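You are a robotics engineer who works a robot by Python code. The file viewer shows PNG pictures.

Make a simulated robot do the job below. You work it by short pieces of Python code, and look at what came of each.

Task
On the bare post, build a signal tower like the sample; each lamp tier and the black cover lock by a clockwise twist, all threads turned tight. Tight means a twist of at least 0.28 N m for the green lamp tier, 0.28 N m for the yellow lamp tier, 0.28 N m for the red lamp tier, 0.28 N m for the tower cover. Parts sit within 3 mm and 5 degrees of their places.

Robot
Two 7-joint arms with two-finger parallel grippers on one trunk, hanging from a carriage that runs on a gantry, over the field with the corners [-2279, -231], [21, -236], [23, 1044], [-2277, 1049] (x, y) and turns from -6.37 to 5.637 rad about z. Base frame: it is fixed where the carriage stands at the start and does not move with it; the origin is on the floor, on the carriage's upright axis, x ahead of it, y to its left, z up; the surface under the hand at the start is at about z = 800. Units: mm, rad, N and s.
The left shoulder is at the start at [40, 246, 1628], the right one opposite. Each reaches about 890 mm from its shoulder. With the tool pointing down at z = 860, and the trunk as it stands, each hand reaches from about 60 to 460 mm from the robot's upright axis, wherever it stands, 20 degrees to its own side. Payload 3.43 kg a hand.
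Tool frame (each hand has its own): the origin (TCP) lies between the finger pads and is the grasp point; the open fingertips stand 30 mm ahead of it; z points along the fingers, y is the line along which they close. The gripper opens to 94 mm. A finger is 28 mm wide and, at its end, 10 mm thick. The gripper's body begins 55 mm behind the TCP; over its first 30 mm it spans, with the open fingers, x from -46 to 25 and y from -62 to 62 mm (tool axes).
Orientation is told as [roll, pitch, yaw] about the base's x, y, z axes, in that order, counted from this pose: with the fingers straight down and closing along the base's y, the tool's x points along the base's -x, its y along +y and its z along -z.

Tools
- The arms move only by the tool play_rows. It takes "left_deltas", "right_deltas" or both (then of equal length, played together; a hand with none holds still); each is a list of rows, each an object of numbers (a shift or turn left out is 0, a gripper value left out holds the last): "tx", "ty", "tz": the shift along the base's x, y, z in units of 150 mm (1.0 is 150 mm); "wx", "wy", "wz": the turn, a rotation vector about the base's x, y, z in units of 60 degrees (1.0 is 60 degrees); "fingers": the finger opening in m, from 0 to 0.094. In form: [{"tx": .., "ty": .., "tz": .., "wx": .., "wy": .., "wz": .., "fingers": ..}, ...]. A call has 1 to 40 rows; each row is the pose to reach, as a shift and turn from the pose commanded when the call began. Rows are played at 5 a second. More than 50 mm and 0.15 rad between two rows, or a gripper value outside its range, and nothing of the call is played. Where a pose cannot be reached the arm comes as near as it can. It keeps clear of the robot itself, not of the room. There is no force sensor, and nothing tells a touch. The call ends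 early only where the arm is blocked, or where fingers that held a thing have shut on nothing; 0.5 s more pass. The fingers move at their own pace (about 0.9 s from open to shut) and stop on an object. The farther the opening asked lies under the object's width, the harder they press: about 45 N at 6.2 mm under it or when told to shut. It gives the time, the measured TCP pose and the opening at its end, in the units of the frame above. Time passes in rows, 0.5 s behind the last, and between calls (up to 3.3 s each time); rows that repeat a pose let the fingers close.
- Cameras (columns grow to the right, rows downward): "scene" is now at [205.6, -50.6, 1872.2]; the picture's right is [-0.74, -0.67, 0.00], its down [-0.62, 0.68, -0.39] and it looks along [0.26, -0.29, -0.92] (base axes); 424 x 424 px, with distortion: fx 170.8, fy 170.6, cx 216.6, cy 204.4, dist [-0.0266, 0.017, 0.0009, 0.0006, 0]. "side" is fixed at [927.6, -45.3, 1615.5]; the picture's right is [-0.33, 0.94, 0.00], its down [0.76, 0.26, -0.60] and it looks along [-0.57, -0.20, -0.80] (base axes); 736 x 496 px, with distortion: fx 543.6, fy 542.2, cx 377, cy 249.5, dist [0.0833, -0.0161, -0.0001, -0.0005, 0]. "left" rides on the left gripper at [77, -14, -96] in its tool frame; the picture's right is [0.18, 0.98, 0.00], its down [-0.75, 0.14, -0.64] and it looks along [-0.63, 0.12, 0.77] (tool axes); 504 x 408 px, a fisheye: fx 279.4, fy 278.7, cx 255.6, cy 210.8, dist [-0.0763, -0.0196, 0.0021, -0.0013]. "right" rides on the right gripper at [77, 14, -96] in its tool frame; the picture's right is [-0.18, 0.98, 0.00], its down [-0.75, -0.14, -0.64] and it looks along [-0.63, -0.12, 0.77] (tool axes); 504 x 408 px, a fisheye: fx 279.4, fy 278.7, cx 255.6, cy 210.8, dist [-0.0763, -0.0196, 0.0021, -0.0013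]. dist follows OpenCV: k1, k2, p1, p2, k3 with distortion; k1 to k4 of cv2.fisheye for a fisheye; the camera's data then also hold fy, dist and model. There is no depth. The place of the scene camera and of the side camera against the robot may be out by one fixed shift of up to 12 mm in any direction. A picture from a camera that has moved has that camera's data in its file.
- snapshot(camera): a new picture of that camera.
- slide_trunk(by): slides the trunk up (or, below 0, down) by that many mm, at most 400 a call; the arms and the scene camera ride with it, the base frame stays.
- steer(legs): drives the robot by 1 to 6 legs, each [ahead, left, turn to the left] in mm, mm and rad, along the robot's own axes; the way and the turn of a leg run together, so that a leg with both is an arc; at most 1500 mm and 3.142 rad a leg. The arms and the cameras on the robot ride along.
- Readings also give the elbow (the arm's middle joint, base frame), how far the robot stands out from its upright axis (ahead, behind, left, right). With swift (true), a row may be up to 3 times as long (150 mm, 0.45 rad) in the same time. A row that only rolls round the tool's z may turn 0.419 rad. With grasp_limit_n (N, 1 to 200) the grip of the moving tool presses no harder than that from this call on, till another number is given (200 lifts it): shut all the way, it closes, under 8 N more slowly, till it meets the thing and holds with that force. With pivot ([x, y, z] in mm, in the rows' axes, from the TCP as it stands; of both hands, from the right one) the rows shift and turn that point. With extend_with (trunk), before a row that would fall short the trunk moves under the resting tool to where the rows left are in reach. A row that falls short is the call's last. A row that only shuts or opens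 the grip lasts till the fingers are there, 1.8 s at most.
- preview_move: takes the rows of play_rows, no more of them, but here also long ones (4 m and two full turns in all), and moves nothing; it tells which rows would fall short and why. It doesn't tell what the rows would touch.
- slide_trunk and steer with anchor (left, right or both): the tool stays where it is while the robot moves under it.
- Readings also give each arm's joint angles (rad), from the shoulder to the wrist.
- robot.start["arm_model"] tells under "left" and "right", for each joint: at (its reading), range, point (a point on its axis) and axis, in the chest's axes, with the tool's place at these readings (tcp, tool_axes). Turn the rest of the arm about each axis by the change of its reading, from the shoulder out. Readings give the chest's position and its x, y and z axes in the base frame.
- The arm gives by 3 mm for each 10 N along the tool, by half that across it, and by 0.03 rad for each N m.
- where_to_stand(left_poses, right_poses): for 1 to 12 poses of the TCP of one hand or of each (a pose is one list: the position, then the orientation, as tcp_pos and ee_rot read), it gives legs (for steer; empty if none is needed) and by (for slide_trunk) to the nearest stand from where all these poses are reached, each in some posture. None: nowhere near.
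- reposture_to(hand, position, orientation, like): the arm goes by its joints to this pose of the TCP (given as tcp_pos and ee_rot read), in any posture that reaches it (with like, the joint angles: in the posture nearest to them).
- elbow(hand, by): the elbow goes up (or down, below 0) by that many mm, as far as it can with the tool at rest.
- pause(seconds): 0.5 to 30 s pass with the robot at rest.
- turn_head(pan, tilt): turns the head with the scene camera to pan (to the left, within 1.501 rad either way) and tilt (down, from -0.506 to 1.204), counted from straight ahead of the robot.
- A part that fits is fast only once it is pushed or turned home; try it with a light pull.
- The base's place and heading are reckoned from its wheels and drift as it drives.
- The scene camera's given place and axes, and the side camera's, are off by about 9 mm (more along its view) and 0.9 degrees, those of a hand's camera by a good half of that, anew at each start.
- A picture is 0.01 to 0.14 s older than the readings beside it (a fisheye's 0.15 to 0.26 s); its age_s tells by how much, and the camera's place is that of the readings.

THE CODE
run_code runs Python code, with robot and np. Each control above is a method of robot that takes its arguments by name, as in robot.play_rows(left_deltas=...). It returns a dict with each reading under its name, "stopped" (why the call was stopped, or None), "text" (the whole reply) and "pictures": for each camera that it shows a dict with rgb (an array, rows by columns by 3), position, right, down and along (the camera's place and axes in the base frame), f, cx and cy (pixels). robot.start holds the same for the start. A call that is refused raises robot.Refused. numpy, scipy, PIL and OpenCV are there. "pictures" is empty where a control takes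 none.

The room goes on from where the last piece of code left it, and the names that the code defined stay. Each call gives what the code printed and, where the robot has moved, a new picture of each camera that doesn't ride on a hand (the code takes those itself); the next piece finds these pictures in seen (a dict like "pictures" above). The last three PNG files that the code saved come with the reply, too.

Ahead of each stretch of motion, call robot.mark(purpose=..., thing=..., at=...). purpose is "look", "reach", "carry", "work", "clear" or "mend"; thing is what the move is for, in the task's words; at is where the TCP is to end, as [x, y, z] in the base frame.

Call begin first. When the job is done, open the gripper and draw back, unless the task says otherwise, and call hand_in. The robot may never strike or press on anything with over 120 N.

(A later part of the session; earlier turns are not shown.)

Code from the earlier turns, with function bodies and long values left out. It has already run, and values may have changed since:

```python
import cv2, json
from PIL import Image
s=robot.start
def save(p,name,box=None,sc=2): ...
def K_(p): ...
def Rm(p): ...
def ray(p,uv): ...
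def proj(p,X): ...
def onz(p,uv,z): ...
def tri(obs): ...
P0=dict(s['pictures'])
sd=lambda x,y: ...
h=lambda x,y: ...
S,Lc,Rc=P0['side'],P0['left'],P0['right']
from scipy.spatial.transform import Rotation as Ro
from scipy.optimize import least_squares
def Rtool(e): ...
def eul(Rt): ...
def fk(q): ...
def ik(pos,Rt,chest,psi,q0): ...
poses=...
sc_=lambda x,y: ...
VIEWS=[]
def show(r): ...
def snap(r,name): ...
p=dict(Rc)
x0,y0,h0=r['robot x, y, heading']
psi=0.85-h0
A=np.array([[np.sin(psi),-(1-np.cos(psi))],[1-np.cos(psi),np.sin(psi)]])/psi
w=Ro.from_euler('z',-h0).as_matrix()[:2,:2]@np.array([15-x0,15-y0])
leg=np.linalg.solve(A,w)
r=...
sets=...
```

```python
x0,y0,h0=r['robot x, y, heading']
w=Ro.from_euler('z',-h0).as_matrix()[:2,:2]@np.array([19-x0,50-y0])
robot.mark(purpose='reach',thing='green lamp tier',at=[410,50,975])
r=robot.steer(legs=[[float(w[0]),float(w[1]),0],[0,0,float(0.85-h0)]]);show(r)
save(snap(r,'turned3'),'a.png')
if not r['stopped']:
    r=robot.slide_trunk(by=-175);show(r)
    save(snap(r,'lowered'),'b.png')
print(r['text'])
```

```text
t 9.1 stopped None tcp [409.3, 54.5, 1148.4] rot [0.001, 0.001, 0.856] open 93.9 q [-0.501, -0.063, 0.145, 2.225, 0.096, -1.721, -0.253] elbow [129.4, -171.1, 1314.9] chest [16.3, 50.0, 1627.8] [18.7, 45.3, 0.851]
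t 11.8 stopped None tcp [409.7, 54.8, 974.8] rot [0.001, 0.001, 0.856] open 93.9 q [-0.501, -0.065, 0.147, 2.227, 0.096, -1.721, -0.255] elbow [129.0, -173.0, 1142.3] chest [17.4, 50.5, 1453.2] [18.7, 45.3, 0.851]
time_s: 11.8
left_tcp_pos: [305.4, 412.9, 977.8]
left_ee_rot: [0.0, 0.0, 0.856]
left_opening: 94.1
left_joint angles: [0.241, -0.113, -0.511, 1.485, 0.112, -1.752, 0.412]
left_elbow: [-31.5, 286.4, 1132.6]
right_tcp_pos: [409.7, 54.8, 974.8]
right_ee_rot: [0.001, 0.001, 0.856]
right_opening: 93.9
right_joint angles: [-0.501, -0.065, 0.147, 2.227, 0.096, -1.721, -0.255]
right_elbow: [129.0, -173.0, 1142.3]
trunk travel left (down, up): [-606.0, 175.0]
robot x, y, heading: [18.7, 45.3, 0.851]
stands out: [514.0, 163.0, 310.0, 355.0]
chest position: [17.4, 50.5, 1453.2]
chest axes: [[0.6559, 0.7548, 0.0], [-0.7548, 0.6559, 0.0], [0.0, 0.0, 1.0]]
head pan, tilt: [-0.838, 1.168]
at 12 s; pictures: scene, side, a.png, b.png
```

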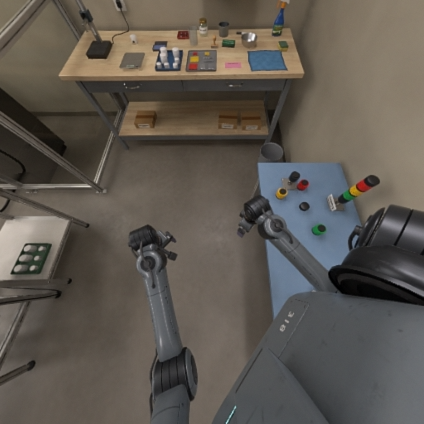

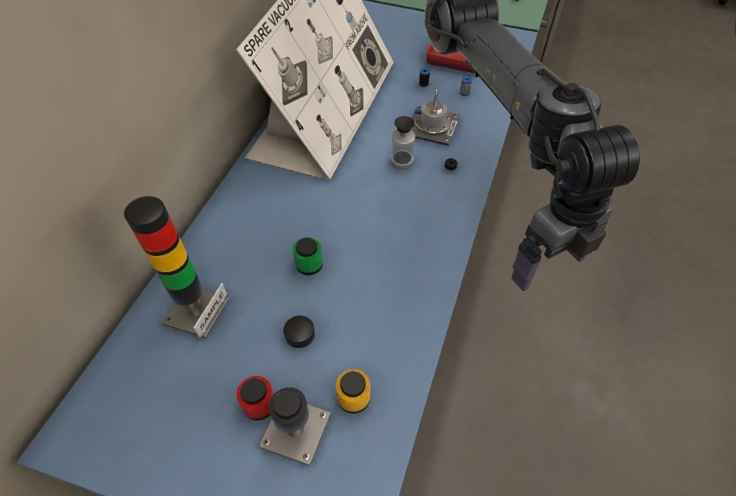

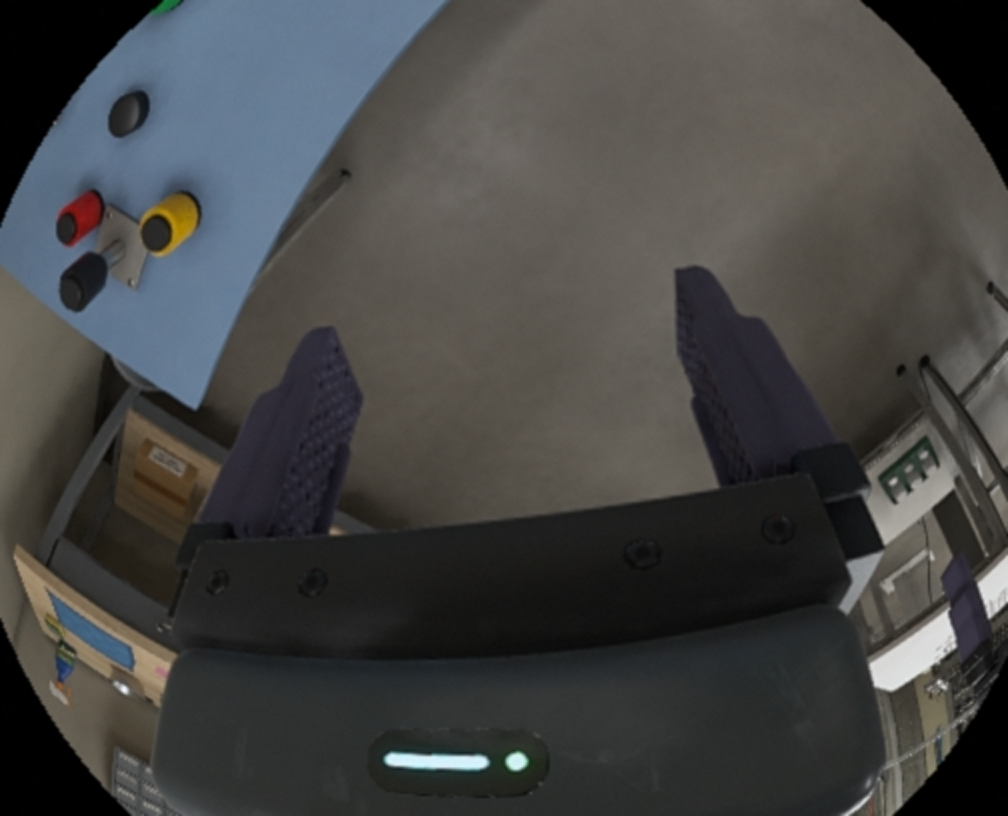

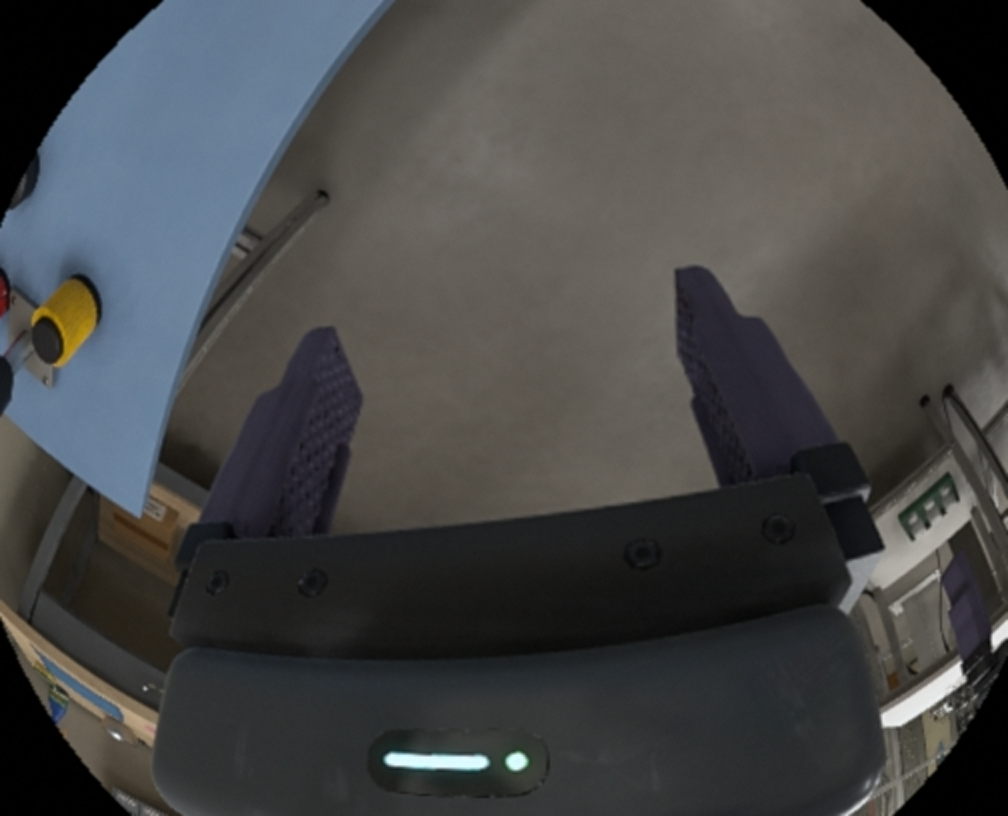

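```python
from scipy.interpolate import PchipInterpolator
CMD={'p':np.array(r['right_tcp_pos'],float),'R':Rtool([0,0,r['right_ee_rot'][2]])}
def rows_from(ps,Rs,fs=None):
    rows=[];prev=np.zeros(3)
    for i,(p,Rt) in enumerate(zip(ps,Rs)):
        d=(np.array(p)-CMD['p'])/150
        w=Ro.from_matrix(Rt@CMD['R'].T).as_rotvec()
        n=np.linalg.norm(w)
        if n>1e-6:
            c=[w+k*2*np.pi*w/n for k in (-1,0,1)]
            w=min(c,key=lambda v:np.linalg.norm(v-prev))
        prev=w;w=w/(np.pi/3)
        row=dict(tx=float(d[0]),ty=float(d[1]),tz=float(d[2]),wx=float(w[0]),wy=float(w[1]),wz=float(w[2]))
        if fs is not None and fs[i] is not None: row['fingers']=float(fs[i])
        rows.append(row)
    return rows
def plan(way,v=40,w=0.13,nmin=2):
    # way: list of [x,y,z,roll,pitch,yaw]; smooth path with eased ends
    W=np.array([np.r_[CMD['p'],eul(CMD['R'])]]+[list(x) for x in way],float)
    W[0,5]+=2*np.pi*np.round((CMD.get('yaw',W[0,5])-W[0,5])/(2*np.pi))
    cost=lambda D:np.maximum(np.linalg.norm(D[:,:3],axis=1)/v,np.linalg.norm(D[:,3:],axis=1)/w)
    u=np.r_[0,np.cumsum(cost(np.diff(W,axis=0))+1e-6)]
    f=PchipInterpolator(u,W);uu=np.linspace(0,u[-1],600);Q=f(uu)
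    a=np.r_[0,np.cumsum(cost(np.diff(Q,axis=0))+1e-9)]
    n=max(nmin,int(np.ceil(a[-1]+1.5)))
    sp=np.minimum(1,np.minimum(np.arange(1,n+1)/2.2,np.arange(n,0,-1)/2.6));tt=np.cumsum(sp)/sp.sum()*a[-1]
    Q=f(np.interp(tt,a,uu));Q[-1]=W[-1]
    return Q
LOG=[]
def play(Q,fs=None,preview=False,**kw):
    global r
    Q=np.array(Q,float);Rs=[Rtool(q[3:]) for q in Q]
    if fs is not None and np.isscalar(fs): fs=[fs]*len(Q)
    rows=rows_from(Q[:,:3],Rs,fs)
    if preview:
        print(len(rows),'rows:',robot.preview_move(right_deltas=rows)['text']);return
    r=robot.play_rows(right_deltas=rows,**kw)
    if r['stopped']:
        print(r['text']);CMD['p']=np.array(r['right_tcp_pos'],float);CMD['R']=Rtool(r['right_ee_rot']);CMD['yaw']=r['right_ee_rot'][2]
    else:
        CMD['p']=Q[-1,:3].copy();CMD['R']=Rs[-1];CMD['yaw']=Q[-1,5]
    show(r)
    dp=np.array(r['right_tcp_pos'])-Q[-1,:3];dw=Ro.from_matrix(Rtool(r['right_ee_rot'])@Rs[-1].T).as_rotvec()
    print('   rows',len(rows),'cmd',Q[-1],'meas-cmd',dp,dw)
    LOG.append((Q[-1].copy(),dp,dw,{k:v for k,v in r.items() if k not in('pictures','text')}))
    return dp,dw
def here(): return np.r_[CMD['p'],eul(CMD['R'])[:2],CMD.get('yaw',eul(CMD['R'])[2])]
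Q=plan([[425,-170,965,0,0,0.55]]);play(Q,preview=True)
robot.mark(purpose='reach',thing='green lamp tier',at=[426,-340,915])
play(Q);save(snap(r,'way1'),'a.png')
if not r['stopped']:
    play(plan([[426,-300,945,0,0,0.35],[426,-340,915,0,0,0.3]]));save(snap(r,'overgreen'),'b.png')
print(list(r['pictures'].keys()))
```

```text
8 rows: every row is in reach
t 14.7 stopped None tcp [423.6, -169.7, 963.3] rot [-0.004, 0.0, 0.547] open 93.9 q [-0.515, -0.202, 0.667, 2.176, 1.134, -1.754, -1.497] elbow [98.8, -158.5, 1147.2] chest [17.3, 50.5, 1453.4] [18.7, 45.4, 0.851]
   rows 8 cmd [ 425.   -170.    965.      0.      0.      0.55] meas-cmd [-1.4  0.3 -1.7] [-0.003 -0.002 -0.003]
t 16.5 stopped None tcp [426.6, -340.5, 913.4] rot [0.002, 0.0, 0.3] open 93.9 q [-0.112, -0.101, 1.447, 1.728, 1.148, -1.681, -2.039] elbow [203.0, -101.2, 1111.4] chest [17.3, 50.4, 1453.0] [18.7, 45.3, 0.851]
   rows 7 cmd [ 426.  -340.   915.     0.     0.     0.3] meas-cmd [ 0.6 -0.5 -1.6] [ 0.002  0.001 -0.   ]
[]
at 17 s; pictures: scene, side, a.png, b.png
```

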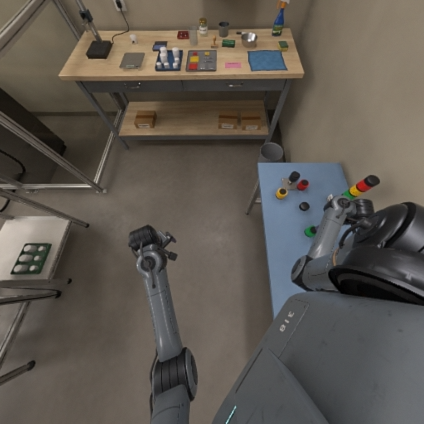

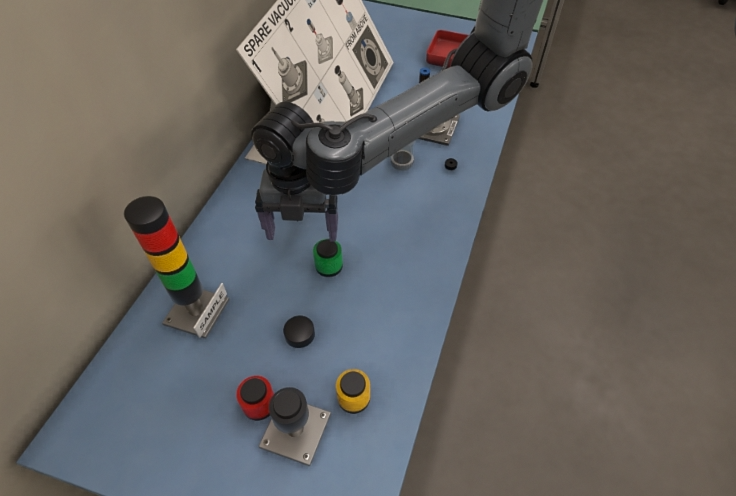

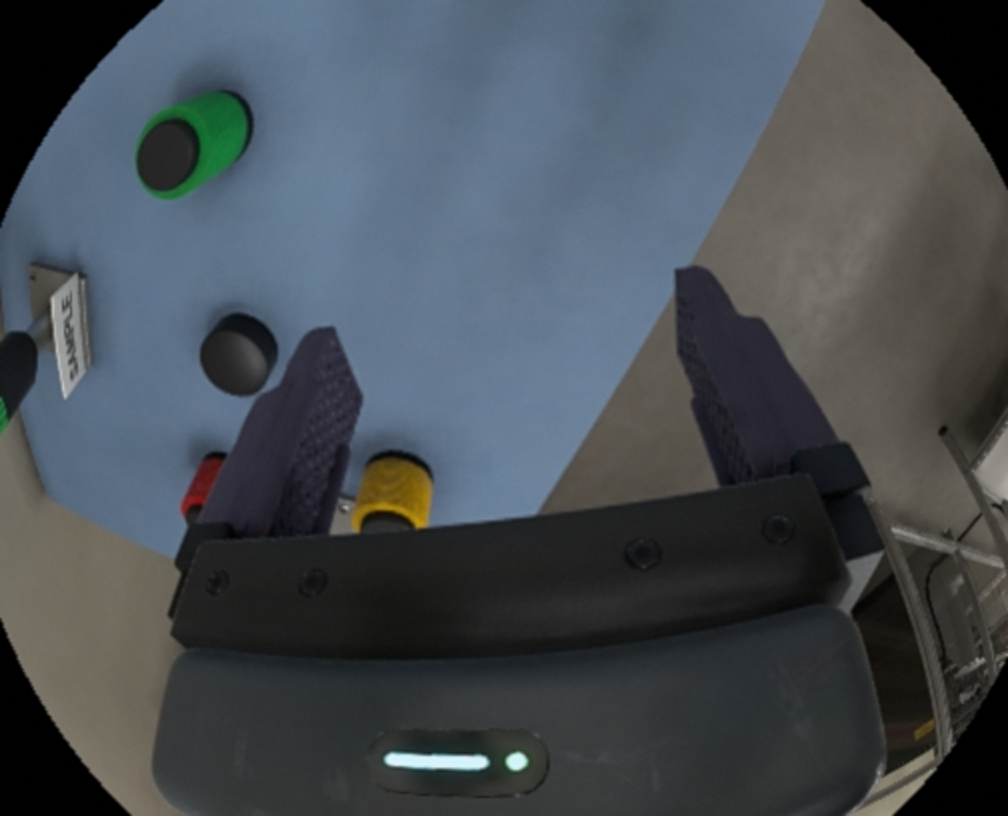

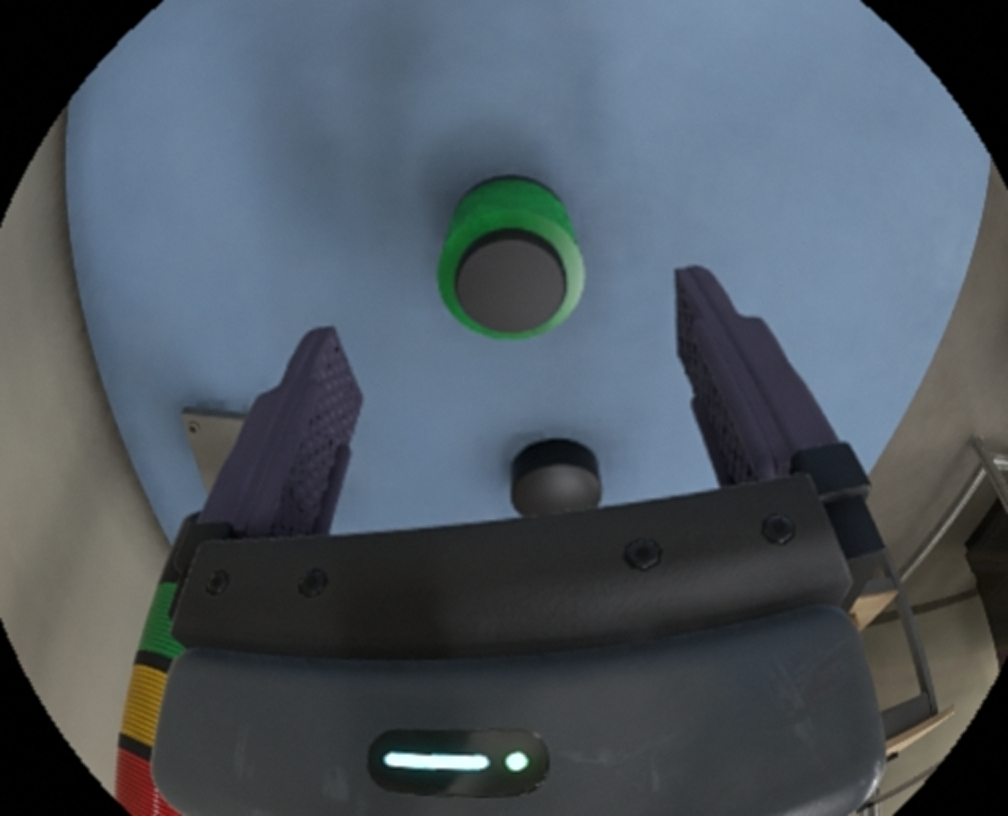

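```python
o=robot.snapshot(camera='right');print(o['text'],[k for k in o])
p=snap(r,'overgreen2');save(p,'a.png')
print(p['position'],VIEWS[-2]['position'])
S2=robot.snapshot(camera='side')['pictures']['side'];save(S2,'b.png',(100,180,420,480),4)
```

```text
taken ['stopped', 'text', 'taken', 'pictures']
[ 348.7 -349.1 1009.7] [ 348.7 -349.1 1009.7]
at 17 s; pictures: a.png, b.png
```

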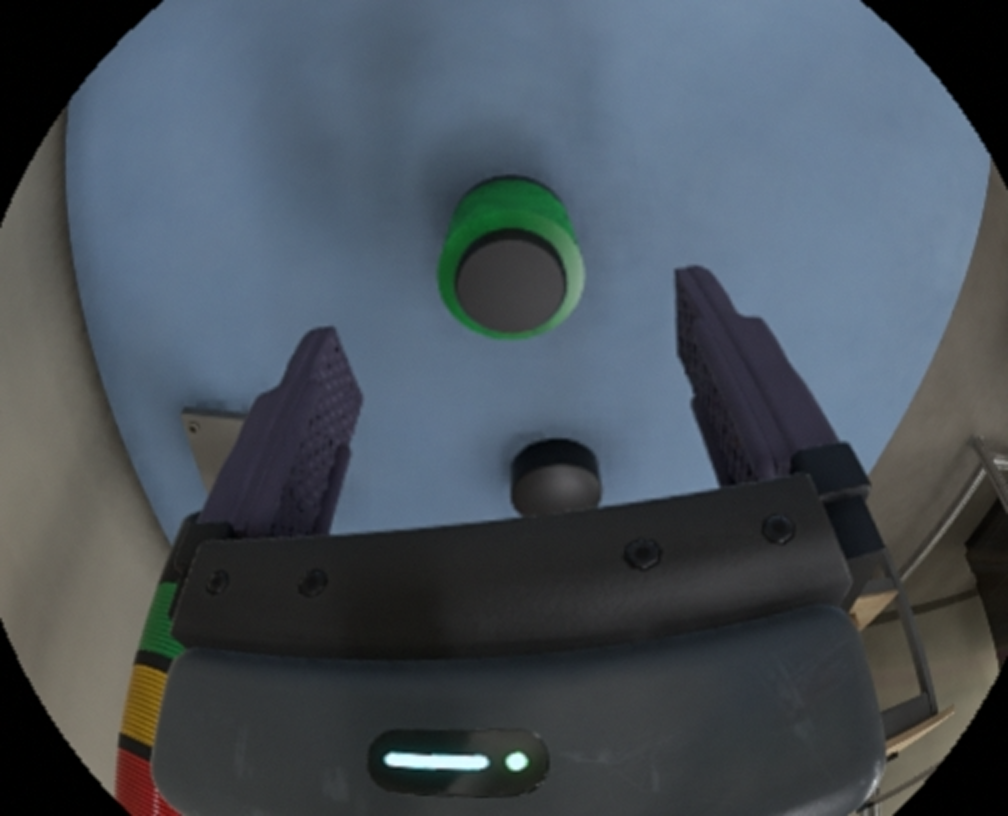

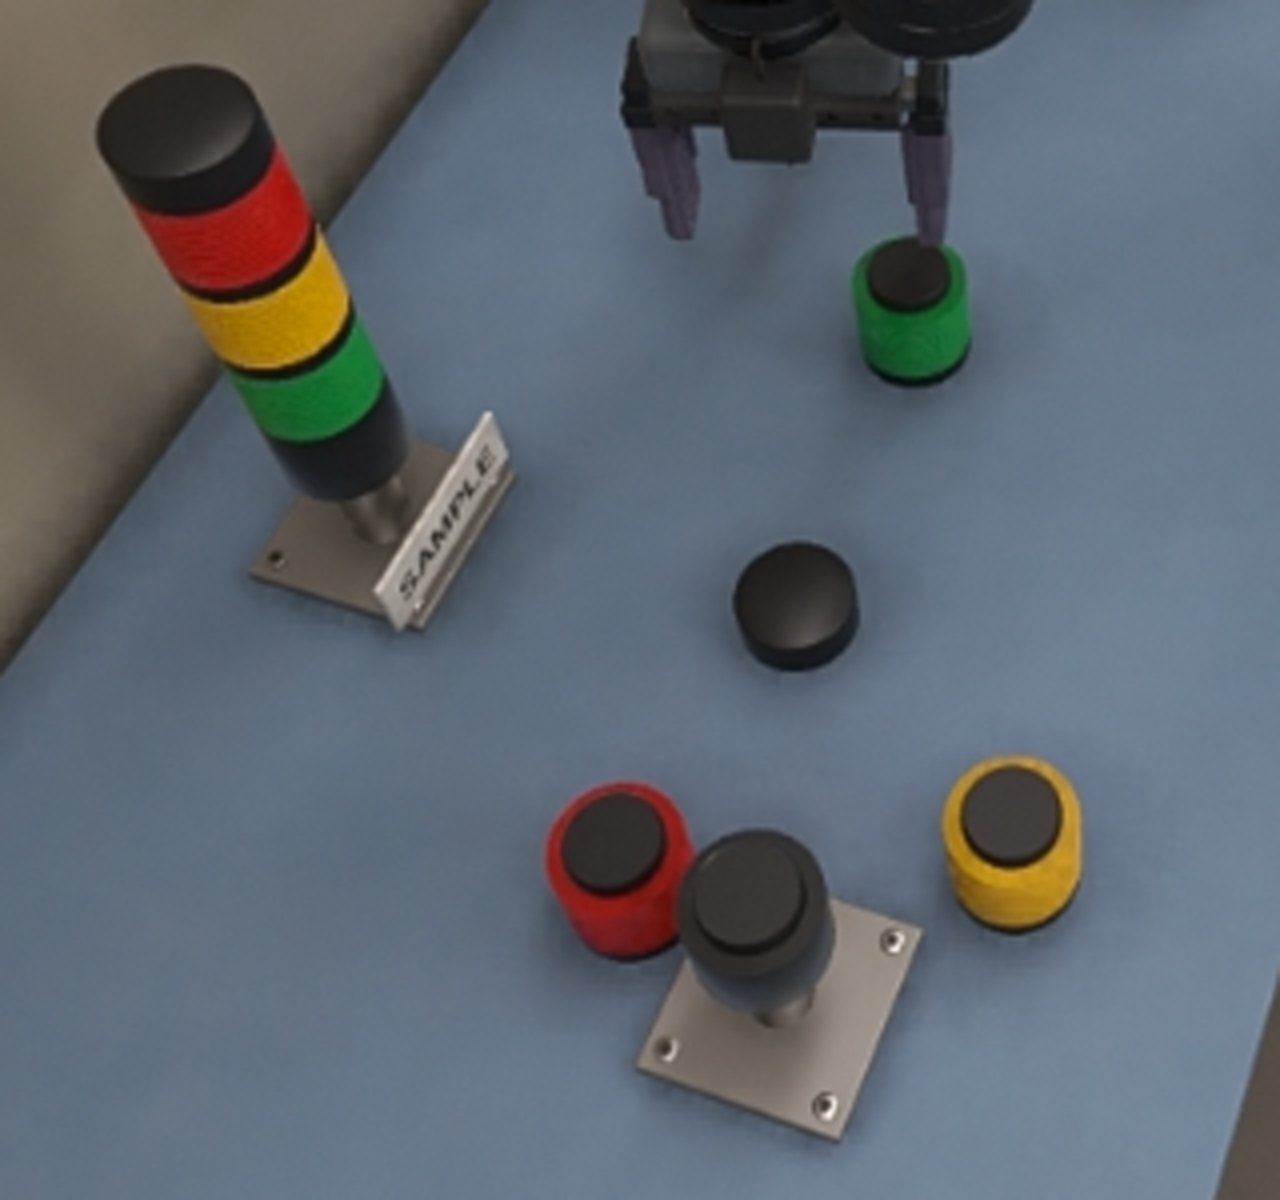

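```python
V={v['name']:v for v in VIEWS}
for n,uv in [('start',(497,343)),('turned',(433,305)),('turned2',(417,297)),('way1',(165,157)),('overgreen2',(511,285))]:
    print('green',n,onz(V[n],h(*uv),855))
print('side',onz(S,sd(826,264),855),onz(S2,sd(909,272),855))
for n,uv in [('start',(563,426)),('turned',(496,404)),('turned2',(480,398)),('turned3',(124,114)),('way1',(234,360)),('overgreen2',(557,492))]:
    print('cover',n,onz(V[n],h(*uv),820))
p=V['overgreen2']
print(proj(p,[p['tcp']-[0,0,d] for d in (0,30,60,110)])*2)
Rt=Rtool(p['rot'])
print('tips',proj(p,[p['tcp']+Rt@[0,y,30] for y in (-47,47)])*2)
print('tips side',(proj(S2,[p['tcp']+Rt@[0,y,30] for y in (-50,50)])-[100,180])*4)
for v in VIEWS:
    Rt=Rtool(v['rot']);print(v['name'],Rt.T@(v['position']-v['tcp']),(Rm(v)@Rt).round(4).tolist())
```

```text
green start [ 419.717 -334.283  855.   ]
green turned [ 420.104 -334.794  855.   ]
green turned2 [ 421.623 -334.785  855.   ]
green way1 [ 425.691 -331.065  855.   ]
green overgreen2 [ 422.66  -340.001  855.   ]
side [ 420.395 -352.513  855.   ] [ 412.59  -316.465  855.   ]
cover start [ 548.338 -293.828  820.   ]
cover turned [ 550.441 -294.498  820.   ]
cover turned2 [ 550.791 -293.839  820.   ]
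cover turned3 [ 558.094 -290.112  820.   ]
cover way1 [ 553.641 -292.143  820.   ]
cover overgreen2 [ 548.853 -302.234  820.   ]
[[507.195 414.411]
 [507.284 343.322]
 [507.379 293.239]
 [507.518 237.615]]
tips [[345.368 372.043]
 [680.093 318.92 ]]
tips side [[720.484 237.526]
 [955.146 243.439]]
start [ 76.22   14.824 -95.276] [[-0.1825, 0.9832, 0.0004], [-0.7551, -0.1398, -0.6404], [-0.6296, -0.1172, 0.7679]]
turned [ 76.312  14.002 -96.938] [[-0.1828, 0.9832, -0.0007], [-0.7529, -0.1404, -0.6429], [-0.6322, -0.1171, 0.7659]]
turned2 [ 76.343  12.83  -97.011] [[-0.1839, 0.983, 0.0004], [-0.7531, -0.1407, -0.6426], [-0.6316, -0.1185, 0.7662]]
turned3 [ 76.759  13.671 -97.01 ] [[-0.1846, 0.9828, 0.0012], [-0.7536, -0.1408, -0.6421], [-0.6309, -0.1193, 0.7666]]
lowered [ 76.421  13.434 -96.91 ] [[-0.1849, 0.9827, 0.0003], [-0.7521, -0.1413, -0.6438], [-0.6327, -0.1192, 0.7652]]
way1 [ 76.489  12.82  -97.952] [[-0.184, 0.9829, -0.004], [-0.7526, -0.1435, -0.6426], [-0.6321, -0.1152, 0.7662]]
overgreen [ 76.962  14.998 -96.27 ] [[-0.1838, 0.9829, -0.003], [-0.7538, -0.1428, -0.6415], [-0.6309, -0.1157, 0.7672]]
overgreen2 [ 76.962  14.998 -96.27 ] [[-0.1838, 0.9829, -0.003], [-0.7538, -0.1428, -0.6415], [-0.6309, -0.1157, 0.7672]]
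at 17 s; pictures: none, as the robot has not moved
```

```python
print(p['age_s'],S2['age_s'])
r=robot.pause(seconds=0.5);show(r)
p=snap(r,'overgreen3');save(p,'a.png');print(p['age_s'],p['position'])
S3=robot.snapshot(camera='side')['pictures']['side']
```

```text
0.244 0.052
t 17.0 stopped None tcp [426.6, -340.2, 913.5] rot [0.0, 0.001, 0.3] open 93.9 q [-0.113, -0.103, 1.443, 1.73, 1.148, -1.681, -2.037] elbow [203.0, -101.2, 1111.4] chest [17.3, 50.4, 1453.0] [18.7, 45.3, 0.851]
0.218 [ 348.3 -348.  1010. ]
at 17 s; pictures: scene, side, a.png
```

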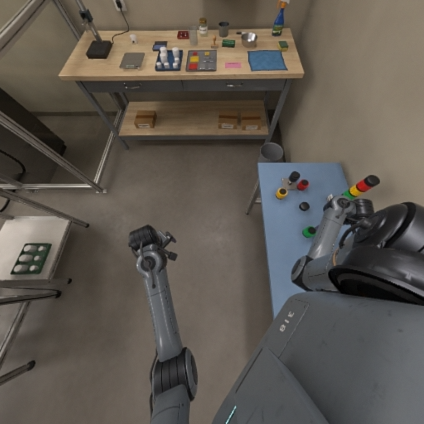

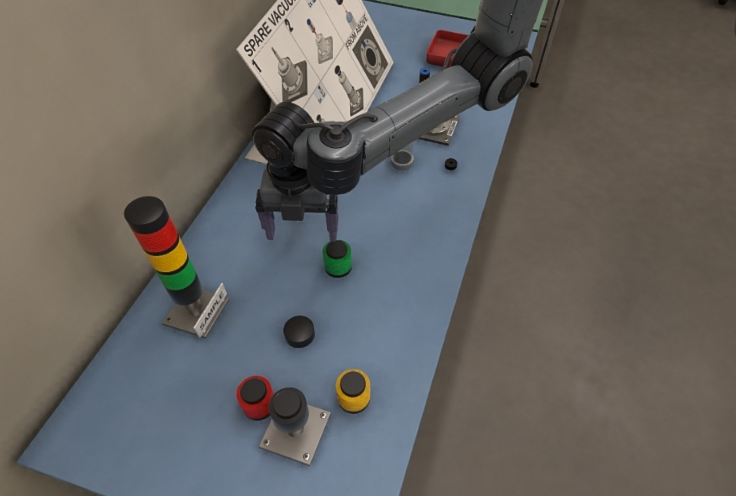

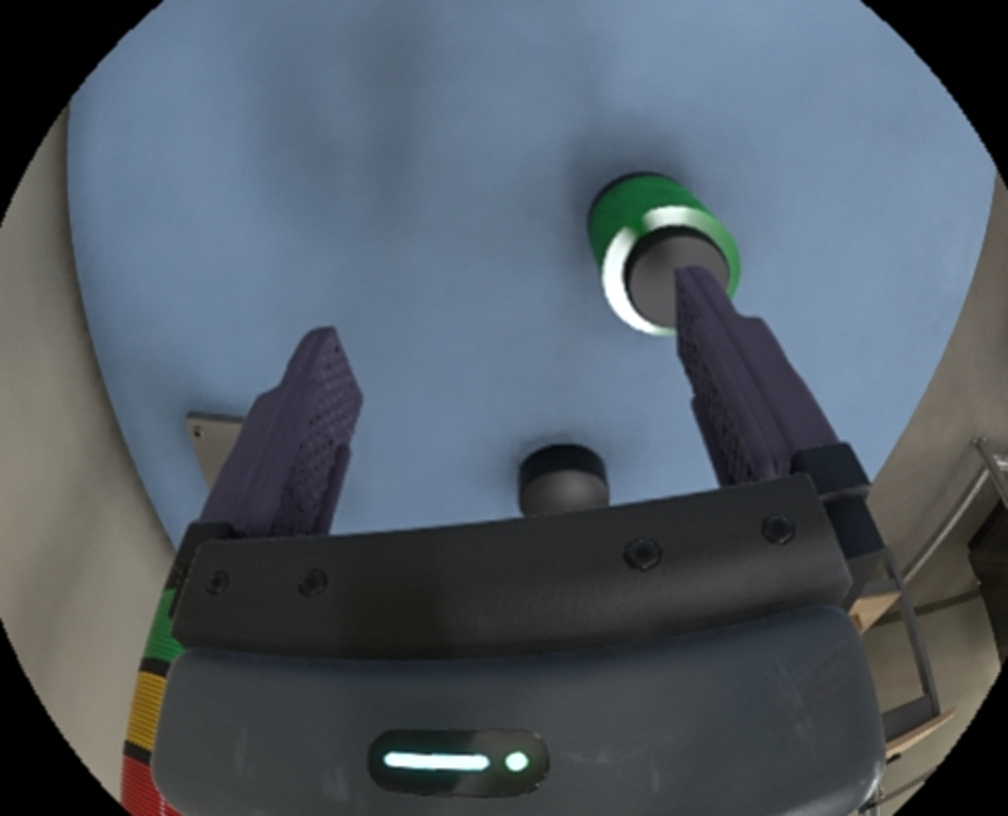

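```python
V={v['name']:v for v in VIEWS}
def crop(p,c,hw,size=500,gain=1.0):
    im=p['rgb'];M=np.array([[size/(2*hw),0,-(c[0]-hw)*size/(2*hw)],[0,size/(2*hw),-(c[1]-hw)*size/(2*hw)]])
    o=cv2.warpAffine(im,M,(size,size),flags=cv2.INTER_CUBIC)
    return (255*(o/255.)**(1/gain)).astype(np.uint8)
a=np.hstack([crop(V['way1'],(97,72),38,gain=1.4),crop(V['overgreen2'],(255,128),50,gain=1.4),crop(V['lowered'],(33,160),30,gain=1.4)])
b=np.hstack([crop(V['way1'],(119,177),28,gain=1.6),crop(V['turned3'],(60,125),42,gain=1.6),crop(S,(292,420),45,gain=1.7)])
Image.fromarray(np.vstack([a,b])).save('a.png')
save((255*(S['rgb']/255.)**0.7).astype(np.uint8),'b.png',(110,185,250,345),7)
```

```text
at 17 s; pictures: a.png, b.png
```

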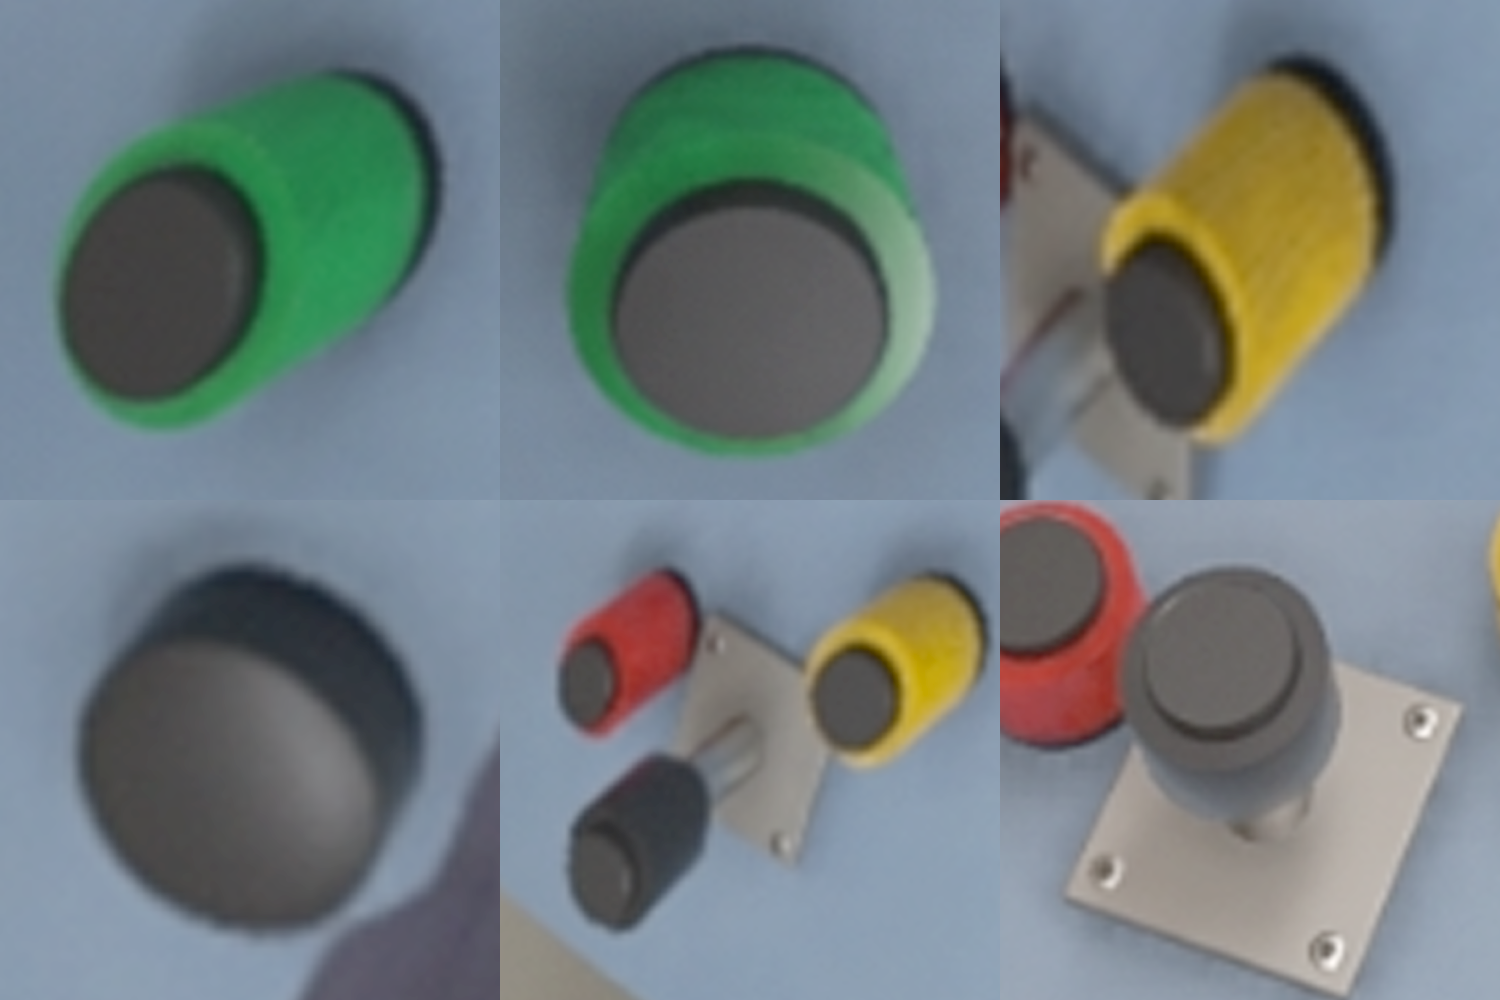

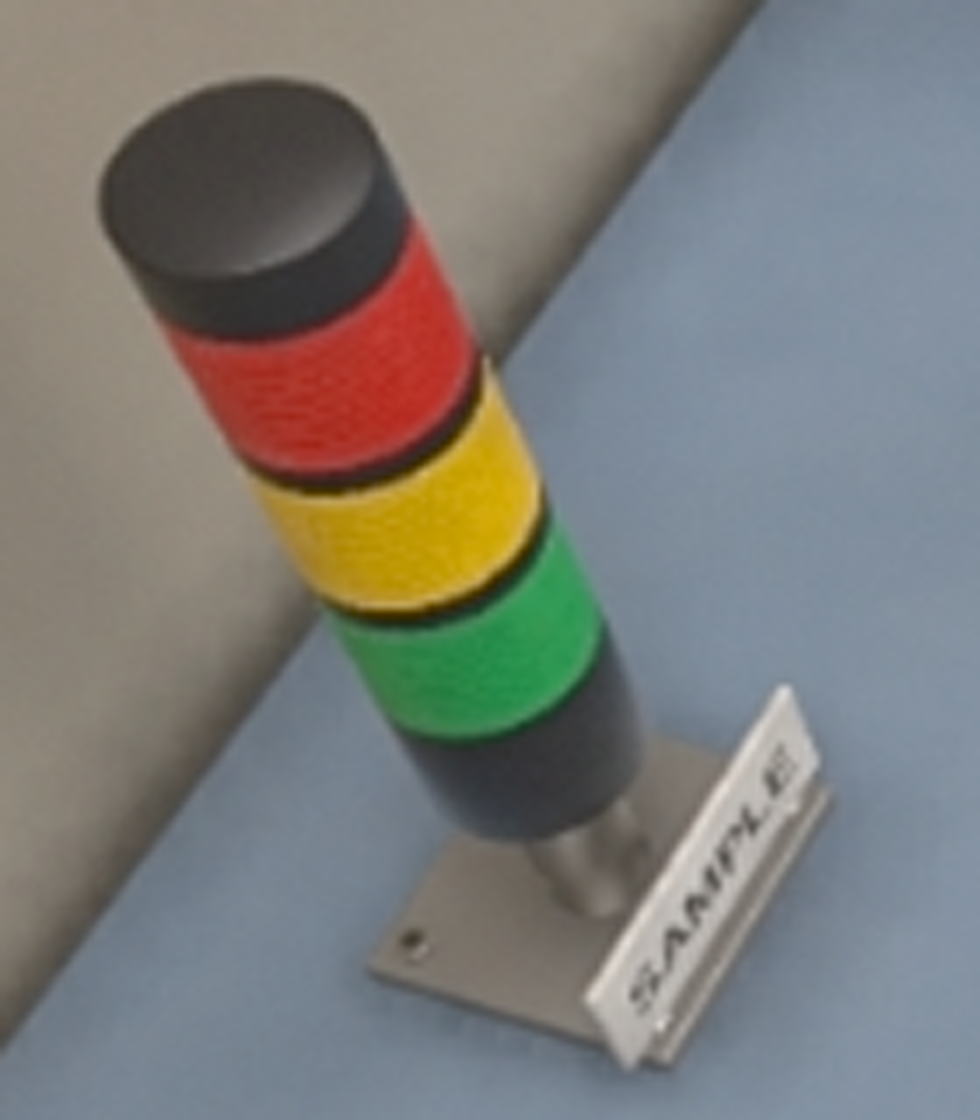

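```python
src=r'''
from scipy.ndimage import map_coordinates, gaussian_filter
def mk(p,name,cam,sig=(0.6,0.0018),objs=(),pts=None,mask=None):
    q=dict(p);q.update(name=name,cam=cam,sig=sig,objs=list(objs),pts=pts or {},mask=mask);return q
PAR={};PRI={}
def addp(k,v,pri=None):
    PAR[k]=np.atleast_1d(np.array(v,float))
    if pri is not None: PRI[k]=(PAR[k].copy(),np.ones(len(PAR[k]))*np.array(pri,float))
def corr(v,P=None):
    P=P or PAR
    e=P['cam_'+v['cam']];M=Rm(v)
    pos=np.array(v['position'])+e[:3]@M;M=Ro.from_rotvec(e[3:]).as_matrix()@M
    n=P.get('v_'+v['name'])
    if n is not None: pos=pos+n[:3];M=M@Ro.from_rotvec(n[3:]).as_matrix().T
    q=dict(v);q.update(position=pos,right=M[0],down=M[1],along=M[2]);return q
def cyls(o,P):
    g=lambda k:P[k][0]
    T,R,H,rs,hs=g('T'),g('R'),g('H'),g('rs'),g('hs')
    if o.startswith('lev'):
        n=int(o[3]);x,y=P['post'];z=g('zp')+(n-1)*H
        if n==4: return [(x,y,R,z,z+g('Hc'))]
        return [(x,y,R,z,z+H),(x,y,rs,z+H,z+H+hs)]
    x,y=P[o]
    if o.startswith('cover'): return [(x,y,R,T,T+g('Hc'))]
    if o=='post': return [(x,y,R,g('zb'),g('zp')),(x,y,rs,g('zp'),g('zp')+hs)]
    if o=='sample':
        z=g('zp');return [(x,y,R,g('zb'),z+H),(x,y,R,z+H,z+2*H),(x,y,R,z+2*H,z+3*H),(x,y,R,z+3*H,z+3*H+g('Hc'))]
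    return [(x,y,R,T,T+H),(x,y,rs,T+H,T+H+hs)]
def outline(c,pos,t):
    # t in [0,4): near bottom arc, line, far top arc, line
    x,y,r_,z0,z1=c;d=np.hypot(pos[0]-x,pos[1]-y);a0=np.arctan2(pos[1]-y,pos[0]-x);b=np.arccos(min(0.999,r_/d))
    k=np.floor(t).astype(int);u=t-k
    a=np.choose(k,[a0-b+2*b*u,a0+b+0*u,a0+b+(2*np.pi-2*b)*u,a0-b+0*u]);z=np.choose(k,[z0+0*u,z0+(z1-z0)*u,z1+0*u,z1+(z0-z1)*u])
    return np.c_[x+r_*np.cos(a),y+r_*np.sin(a),z]
def hidden(X,pos,others,m):
    hid=np.zeros(len(X),bool)
    for (x,y,r_,z0,z1) in others:
        for z in np.linspace(z0,z1,14):
            tt=(z-X[:,2])/(pos[2]-X[:,2]);Y=X+(pos-X)*tt[:,None]
            hid|=(z>X[:,2]+1)&(np.hypot(Y[:,0]-x,Y[:,1]-y)<r_+m)
    return hid
def find_edges(img,uv,nrm,w):
    ss=np.arange(-w-1,w+1.01,0.25);pts=uv[:,None,:]+nrm[:,None,:]*ss[None,:,None]
    pr=np.stack([map_coordinates(img[...,c],[pts[...,1],pts[...,0]],order=3,prefilter=False,mode='nearest') for c in range(3)],-1)
    g=np.linalg.norm(pr[:,2:]-pr[:,:-2],axis=2)*2;s2=ss[1:-1]
    i=np.argmax(g*np.exp(-0.5*(s2/(1.2*w+1))**2),1);n=np.arange(len(i))
    for _ in range(3):
        i=np.clip(i,1,len(s2)-2);i=i+(g[n,i+1]>g[n,i]).astype(int)-(g[n,i-1]>g[n,i]).astype(int)
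    i=np.clip(i,1,len(s2)-2)
    a,b,c=g[n,i-1],g[n,i],g[n,i+1];off=s2[i]+0.25*np.clip(0.5*(a-c)/(a-2*b+c-1e-9),-1,1)
    return off,b,(np.abs(off)<w+0.3)
def measure(v,w):
    cv=corr(v);pos=cv['position'];img=v['rgb'].astype(float);E=[]
    al=[(o,j,c) for o in v['objs']+v.get('occ',[]) for j,c in enumerate(cyls(o,PAR))]
    for o,j,c in al:
        if o not in v['objs']: continue
        t=np.linspace(0,3.999,600);uv=proj(cv,outline(c,pos,t));a=np.r_[0,np.cumsum(np.linalg.norm(np.diff(uv,axis=0),axis=1))]
        t=np.interp(np.arange(0.5,a[-1]-0.5,3.0),a,t);X=outline(c,pos,t);uv=proj(cv,X)
        tg=proj(cv,outline(c,pos,np.minimum(t+1e-3,3.9999)))-uv;tg/=np.linalg.norm(tg,axis=1)[:,None]+1e-12;nr=np.c_[-tg[:,1],tg[:,0]]
        same=lambda cc:abs(cc[0]-c[0])+abs(cc[1]-c[1])<1e-6
        ok=~hidden(X,pos,[cc for _,_,cc in al if not same(cc)],3)
        ok&=~hidden(X,pos,[cc for _,_,cc in al if same(cc) and cc is not c and cc[2]<c[2]-1],2)
        ok&=~hidden(X,pos,[cc for _,_,cc in al if same(cc) and cc is not c and cc[2]>=c[2]-1],-0.3)
        if any(same(cc) and cc[2]>c[2]-1 and cc[4]>c[4]+1 for _,_,cc in al): ok&=np.floor(t)!=2
        Hh,Ww=img.shape[:2];ok&=(uv[:,0]>3)&(uv[:,0]<Ww-4)&(uv[:,1]>3)&(uv[:,1]<Hh-4)
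        if v['mask'] is not None: ok&=v['mask'][np.clip(uv[:,1].round().astype(int),0,Hh-1),np.clip(uv[:,0].round().astype(int),0,Ww-1)]==0
        off,st,good=find_edges(img,uv,nr,w);ok&=good&(st>5)
        if ok.sum()>3: E.append((o,j,t[ok],(uv+nr*off[:,None])[ok],nr[ok]))
    v['E']=E
def resid(P,views,edges):
    out=[]
    for v in views:
        cv=corr(v,P)
        if edges:
            for o,j,t,uv,nr in v['E']:
                out.append(((proj(cv,outline(cyls(o,P)[j],cv['position'],t))-uv)*nr).sum(1)/0.5)
        else:
            for o,uv in v['pts'].items():
                c=cyls(o,P)[-1];out.append((proj(cv,[c[0],c[1],c[4]])-uv)/0.8)
    return np.concatenate(out)
def solve(views,keys,edges=True):
    ix=np.cumsum([0]+[len(PAR[k]) for k in keys])
    def un(x):
        P=dict(PAR);P.update({k:x[ix[i]:ix[i+1]] for i,k in enumerate(keys)});return P
    def f(x):
        P=un(x);e=resid(P,views,edges);e=np.sign(e)*np.sqrt(2*np.log1p(e*e/2)) if edges else e
        return np.concatenate([e]+[(P[k]-PRI[k][0])/PRI[k][1] for k in keys if k in PRI])
    o=least_squares(f,np.concatenate([PAR[k] for k in keys]),x_scale='jac',max_nfev=12)
    PAR.update(un(o.x));sdv=np.sqrt(np.diag(np.linalg.pinv(o.jac.T@o.jac)))
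    return {k:sdv[ix[i]:ix[i+1]] for i,k in enumerate(keys)}
def draw(v,sc=2,box=None):
    cv=corr(v);im=cv2.resize((255*(v['rgb']/255.)**0.75).astype(np.uint8),None,fx=sc,fy=sc,interpolation=cv2.INTER_CUBIC)
    for o in v['objs']:
        for c in cyls(o,PAR):
            uv=proj(cv,outline(c,cv['position'],np.linspace(0,3.999,160)))
            cv2.polylines(im,[(((uv+.5)*sc-.5)*16).astype(np.int32)],True,(255,255,255),1,cv2.LINE_AA,4)
    for e in v.get('E',[]):
        for u in e[3]: cv2.circle(im,tuple((((u+.5)*sc-.5)*16).astype(int)),20,(255,0,255),-1,cv2.LINE_AA,4)
    if box: im=im[box[1]*sc:box[3]*sc,box[0]*sc:box[2]*sc]
    return im
'''
exec(src)
def gmask(polys):
    m=np.zeros((408,504),np.uint8)
    for pl in polys: cv2.fillPoly(m,[(np.array(pl)/2).astype(np.int32)],1)
    yy,xx=np.mgrid[:408,:504];m[np.hypot(xx-255.6,yy-210.8)>268]=1
    return cv2.dilate(m,np.ones((7,7),np.uint8))
BODY=[(140,816),(170,610),(185,530),(330,535),(600,508),(795,475),(800,450),(860,440),(890,560),(890,816)]
FL=[(195,530),(255,400),(280,380),(305,330),(335,325),(363,400),(350,470),(332,540)]
FR=[(675,268),(705,265),(738,312),(765,318),(842,445),(800,490),(720,490),(690,405),(677,350)]
MR=gmask([BODY,FL,FR]);ML=gmask([[(1026-x,y+10) for x,y in pl] for pl in (BODY,FL,FR)])
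addp('T',800,15);addp('R',25,1.5);addp('H',50,10);addp('rs',17,3);addp('hs',7,4);addp('Hc',22,8);addp('zp',895,20);addp('zb',850,20)
for k,v in dict(green0=(424,-338),green1=(414,-286),yellow=(634,-174),red=(694,-305),cover=(560,-297),post=(710,-238),sample=(580,-480)).items(): addp(k,v,50)
addp('cam_right',np.zeros(6),[3,3,4,.006,.006,.006]);addp('cam_left',np.zeros(6),[3,3,4,.006,.006,.006]);addp('cam_side',np.zeros(6),[8,8,11,.011,.011,.011]);addp('cam_scene',np.zeros(6),[8,8,11,.011,.011,.011])
ALL=['yellow','red','cover','post']
BV=[mk(S,'S','side',None,ALL+['green0','sample'],dict(green0=sd(826,264),yellow=sd(1012,812),red=sd(614,839),cover=sd(796,594),post=sd(748,891),sample=sd(178,120))),
 mk(S3,'S3','side',None,['green1'],dict(green1=(337,248))),
 mk(P0['scene'],'C0','scene',(0.6,.0018),ALL+['green0','sample'],dict(post=sc_(236,278),red=sc_(302,267),yellow=sc_(249,380),green0=sc_(501,391),sample=sc_(478,108))),
 mk(Lc,'L0','left',(0.6,.0018),ALL+['green0'],dict(green0=h(127,118),yellow=h(270,322),red=h(165,359),cover=h(176,231)),ML),
 mk(V['start'],'start','right',(0.6,.0018),['green0','yellow','red','cover','sample'],dict(green0=h(497,343),yellow=h(684,484),cover=h(563,426)),MR),
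 mk(V['turned2'],'turned2','right',(1.5,.003),['green0','yellow','red','cover'],dict(green0=h(417,297),yellow=h(601,475),cover=h(480,398),red=h(476,511)),MR),
 mk(V['turned3'],'turned3','right',(1.5,.003),ALL,dict(yellow=h(155,234),red=h(66,230),post=h(71,294),cover=h(124,114)),MR),
 mk(V['lowered'],'lowered','right',(1.0,.002),['yellow'],dict(yellow=h(46,343)),MR),
 mk(V['way1'],'way1','right',(2.5,.005),['green0','cover','yellow'],dict(green0=h(165,157),cover=h(234,360)),MR),
 mk(V['overgreen2'],'og2','right',(2.5,.005),['green0','cover'],dict(green0=h(511,285),cover=h(557,492)),MR),
 mk(V['overgreen3'],'og3','right',(0.6,.0018),['green1','cover'],dict(green1=h(679,281),cover=h(564,498)),MR)]
def reg(v):
    if v['sig']: addp('v_'+v['name'],np.zeros(6),[v['sig'][0]]*3+[v['sig'][1]]*3)
for v in BV: reg(v)
import time;t0=time.time()
solve(BV,list(PAR),False)
for w in (3,2,1.5):
    for v in BV: measure(v,w)
    sdv=solve(BV,list(PAR))
for k in PAR: print(k,PAR[k],'+-',sdv[k])
print(time.time()-t0,np.std(resid(PAR,BV,True))*.5)
Image.fromarray(draw(BV[0],4,(100,180,420,480))).save('a.png');Image.fromarray(draw(BV[8],4,(0,20,250,280))).save('b.png');Image.fromarray(draw(BV[10],5,(220,70,400,270))).save('c.png')
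```

```text
T [797.425] +- [2.738]
R [24.529] +- [0.08]
H [47.98] +- [0.198]
rs [18.383] +- [0.076]
hs [6.067] +- [0.188]
Hc [18.917] +- [0.213]
zp [897.436] +- [2.621]
zb [860.59] +- [2.678]
green0 [ 427.811 -333.106] +- [1.932 1.824]
green1 [ 416.032 -281.72 ] +- [1.845 1.732]
yellow [ 636.549 -170.086] +- [2.24  1.983]
red [ 691.964 -301.991] +- [2.439 2.205]
cover [ 564.118 -291.888] +- [2.152 1.965]
post [ 710.399 -233.77 ] +- [2.439 2.175]
sample [ 580.444 -472.186] +- [2.382 2.264]
cam_right [ 3.307  0.444 -2.863  0.008  0.     0.   ] +- [1.678 1.874 2.314 0.002 0.002 0.002]
cam_left [-1.836 -1.975 -3.257 -0.005  0.004 -0.004] +- [1.904 2.152 2.442 0.003 0.004 0.003]
cam_side [ 4.747  6.442  6.331  0.007 -0.01  -0.   ] +- [2.816 2.862 3.191 0.002 0.002 0.003]
cam_scene [-4.949  2.639 11.118  0.     0.009 -0.016] +- [5.565 6.108 4.581 0.006 0.005 0.005]
v_C0 [ 0.02   0.019 -0.036  0.    -0.    -0.   ] +- [0.599 0.599 0.599 0.002 0.002 0.002]
v_L0 [-0.092 -0.092  0.005 -0.     0.    -0.001] +- [0.594 0.593 0.596 0.002 0.002 0.002]
v_start [-0.203  0.154  0.217  0.    -0.    -0.   ] +- [0.532 0.547 0.55  0.001 0.001 0.001]
v_turned2 [-0.188  0.363 -0.155  0.     0.     0.001] +- [0.811 0.993 1.014 0.002 0.002 0.002]
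v_turned3 [-0.25   0.539  0.943 -0.    -0.001  0.001] +- [1.175 1.135 1.155 0.002 0.002 0.002]
v_lowered [-0.59  -0.789  0.005 -0.001  0.001 -0.001] +- [0.886 0.86  0.816 0.002 0.002 0.002]
v_way1 [-0.098  0.342  1.088  0.001 -0.     0.004] +- [0.839 0.993 0.741 0.003 0.002 0.002]
v_og2 [ 0.709  2.287  2.467  0.003 -0.002  0.006] +- [0.653 0.706 0.611 0.003 0.002 0.002]
v_og3 [ 0.513 -0.128 -0.489 -0.    -0.001 -0.001] +- [0.507 0.512 0.516 0.002 0.001 0.001]
15.269391775131226 0.3980884450278091
at 17 s; pictures: a.png, b.png, c.png
```

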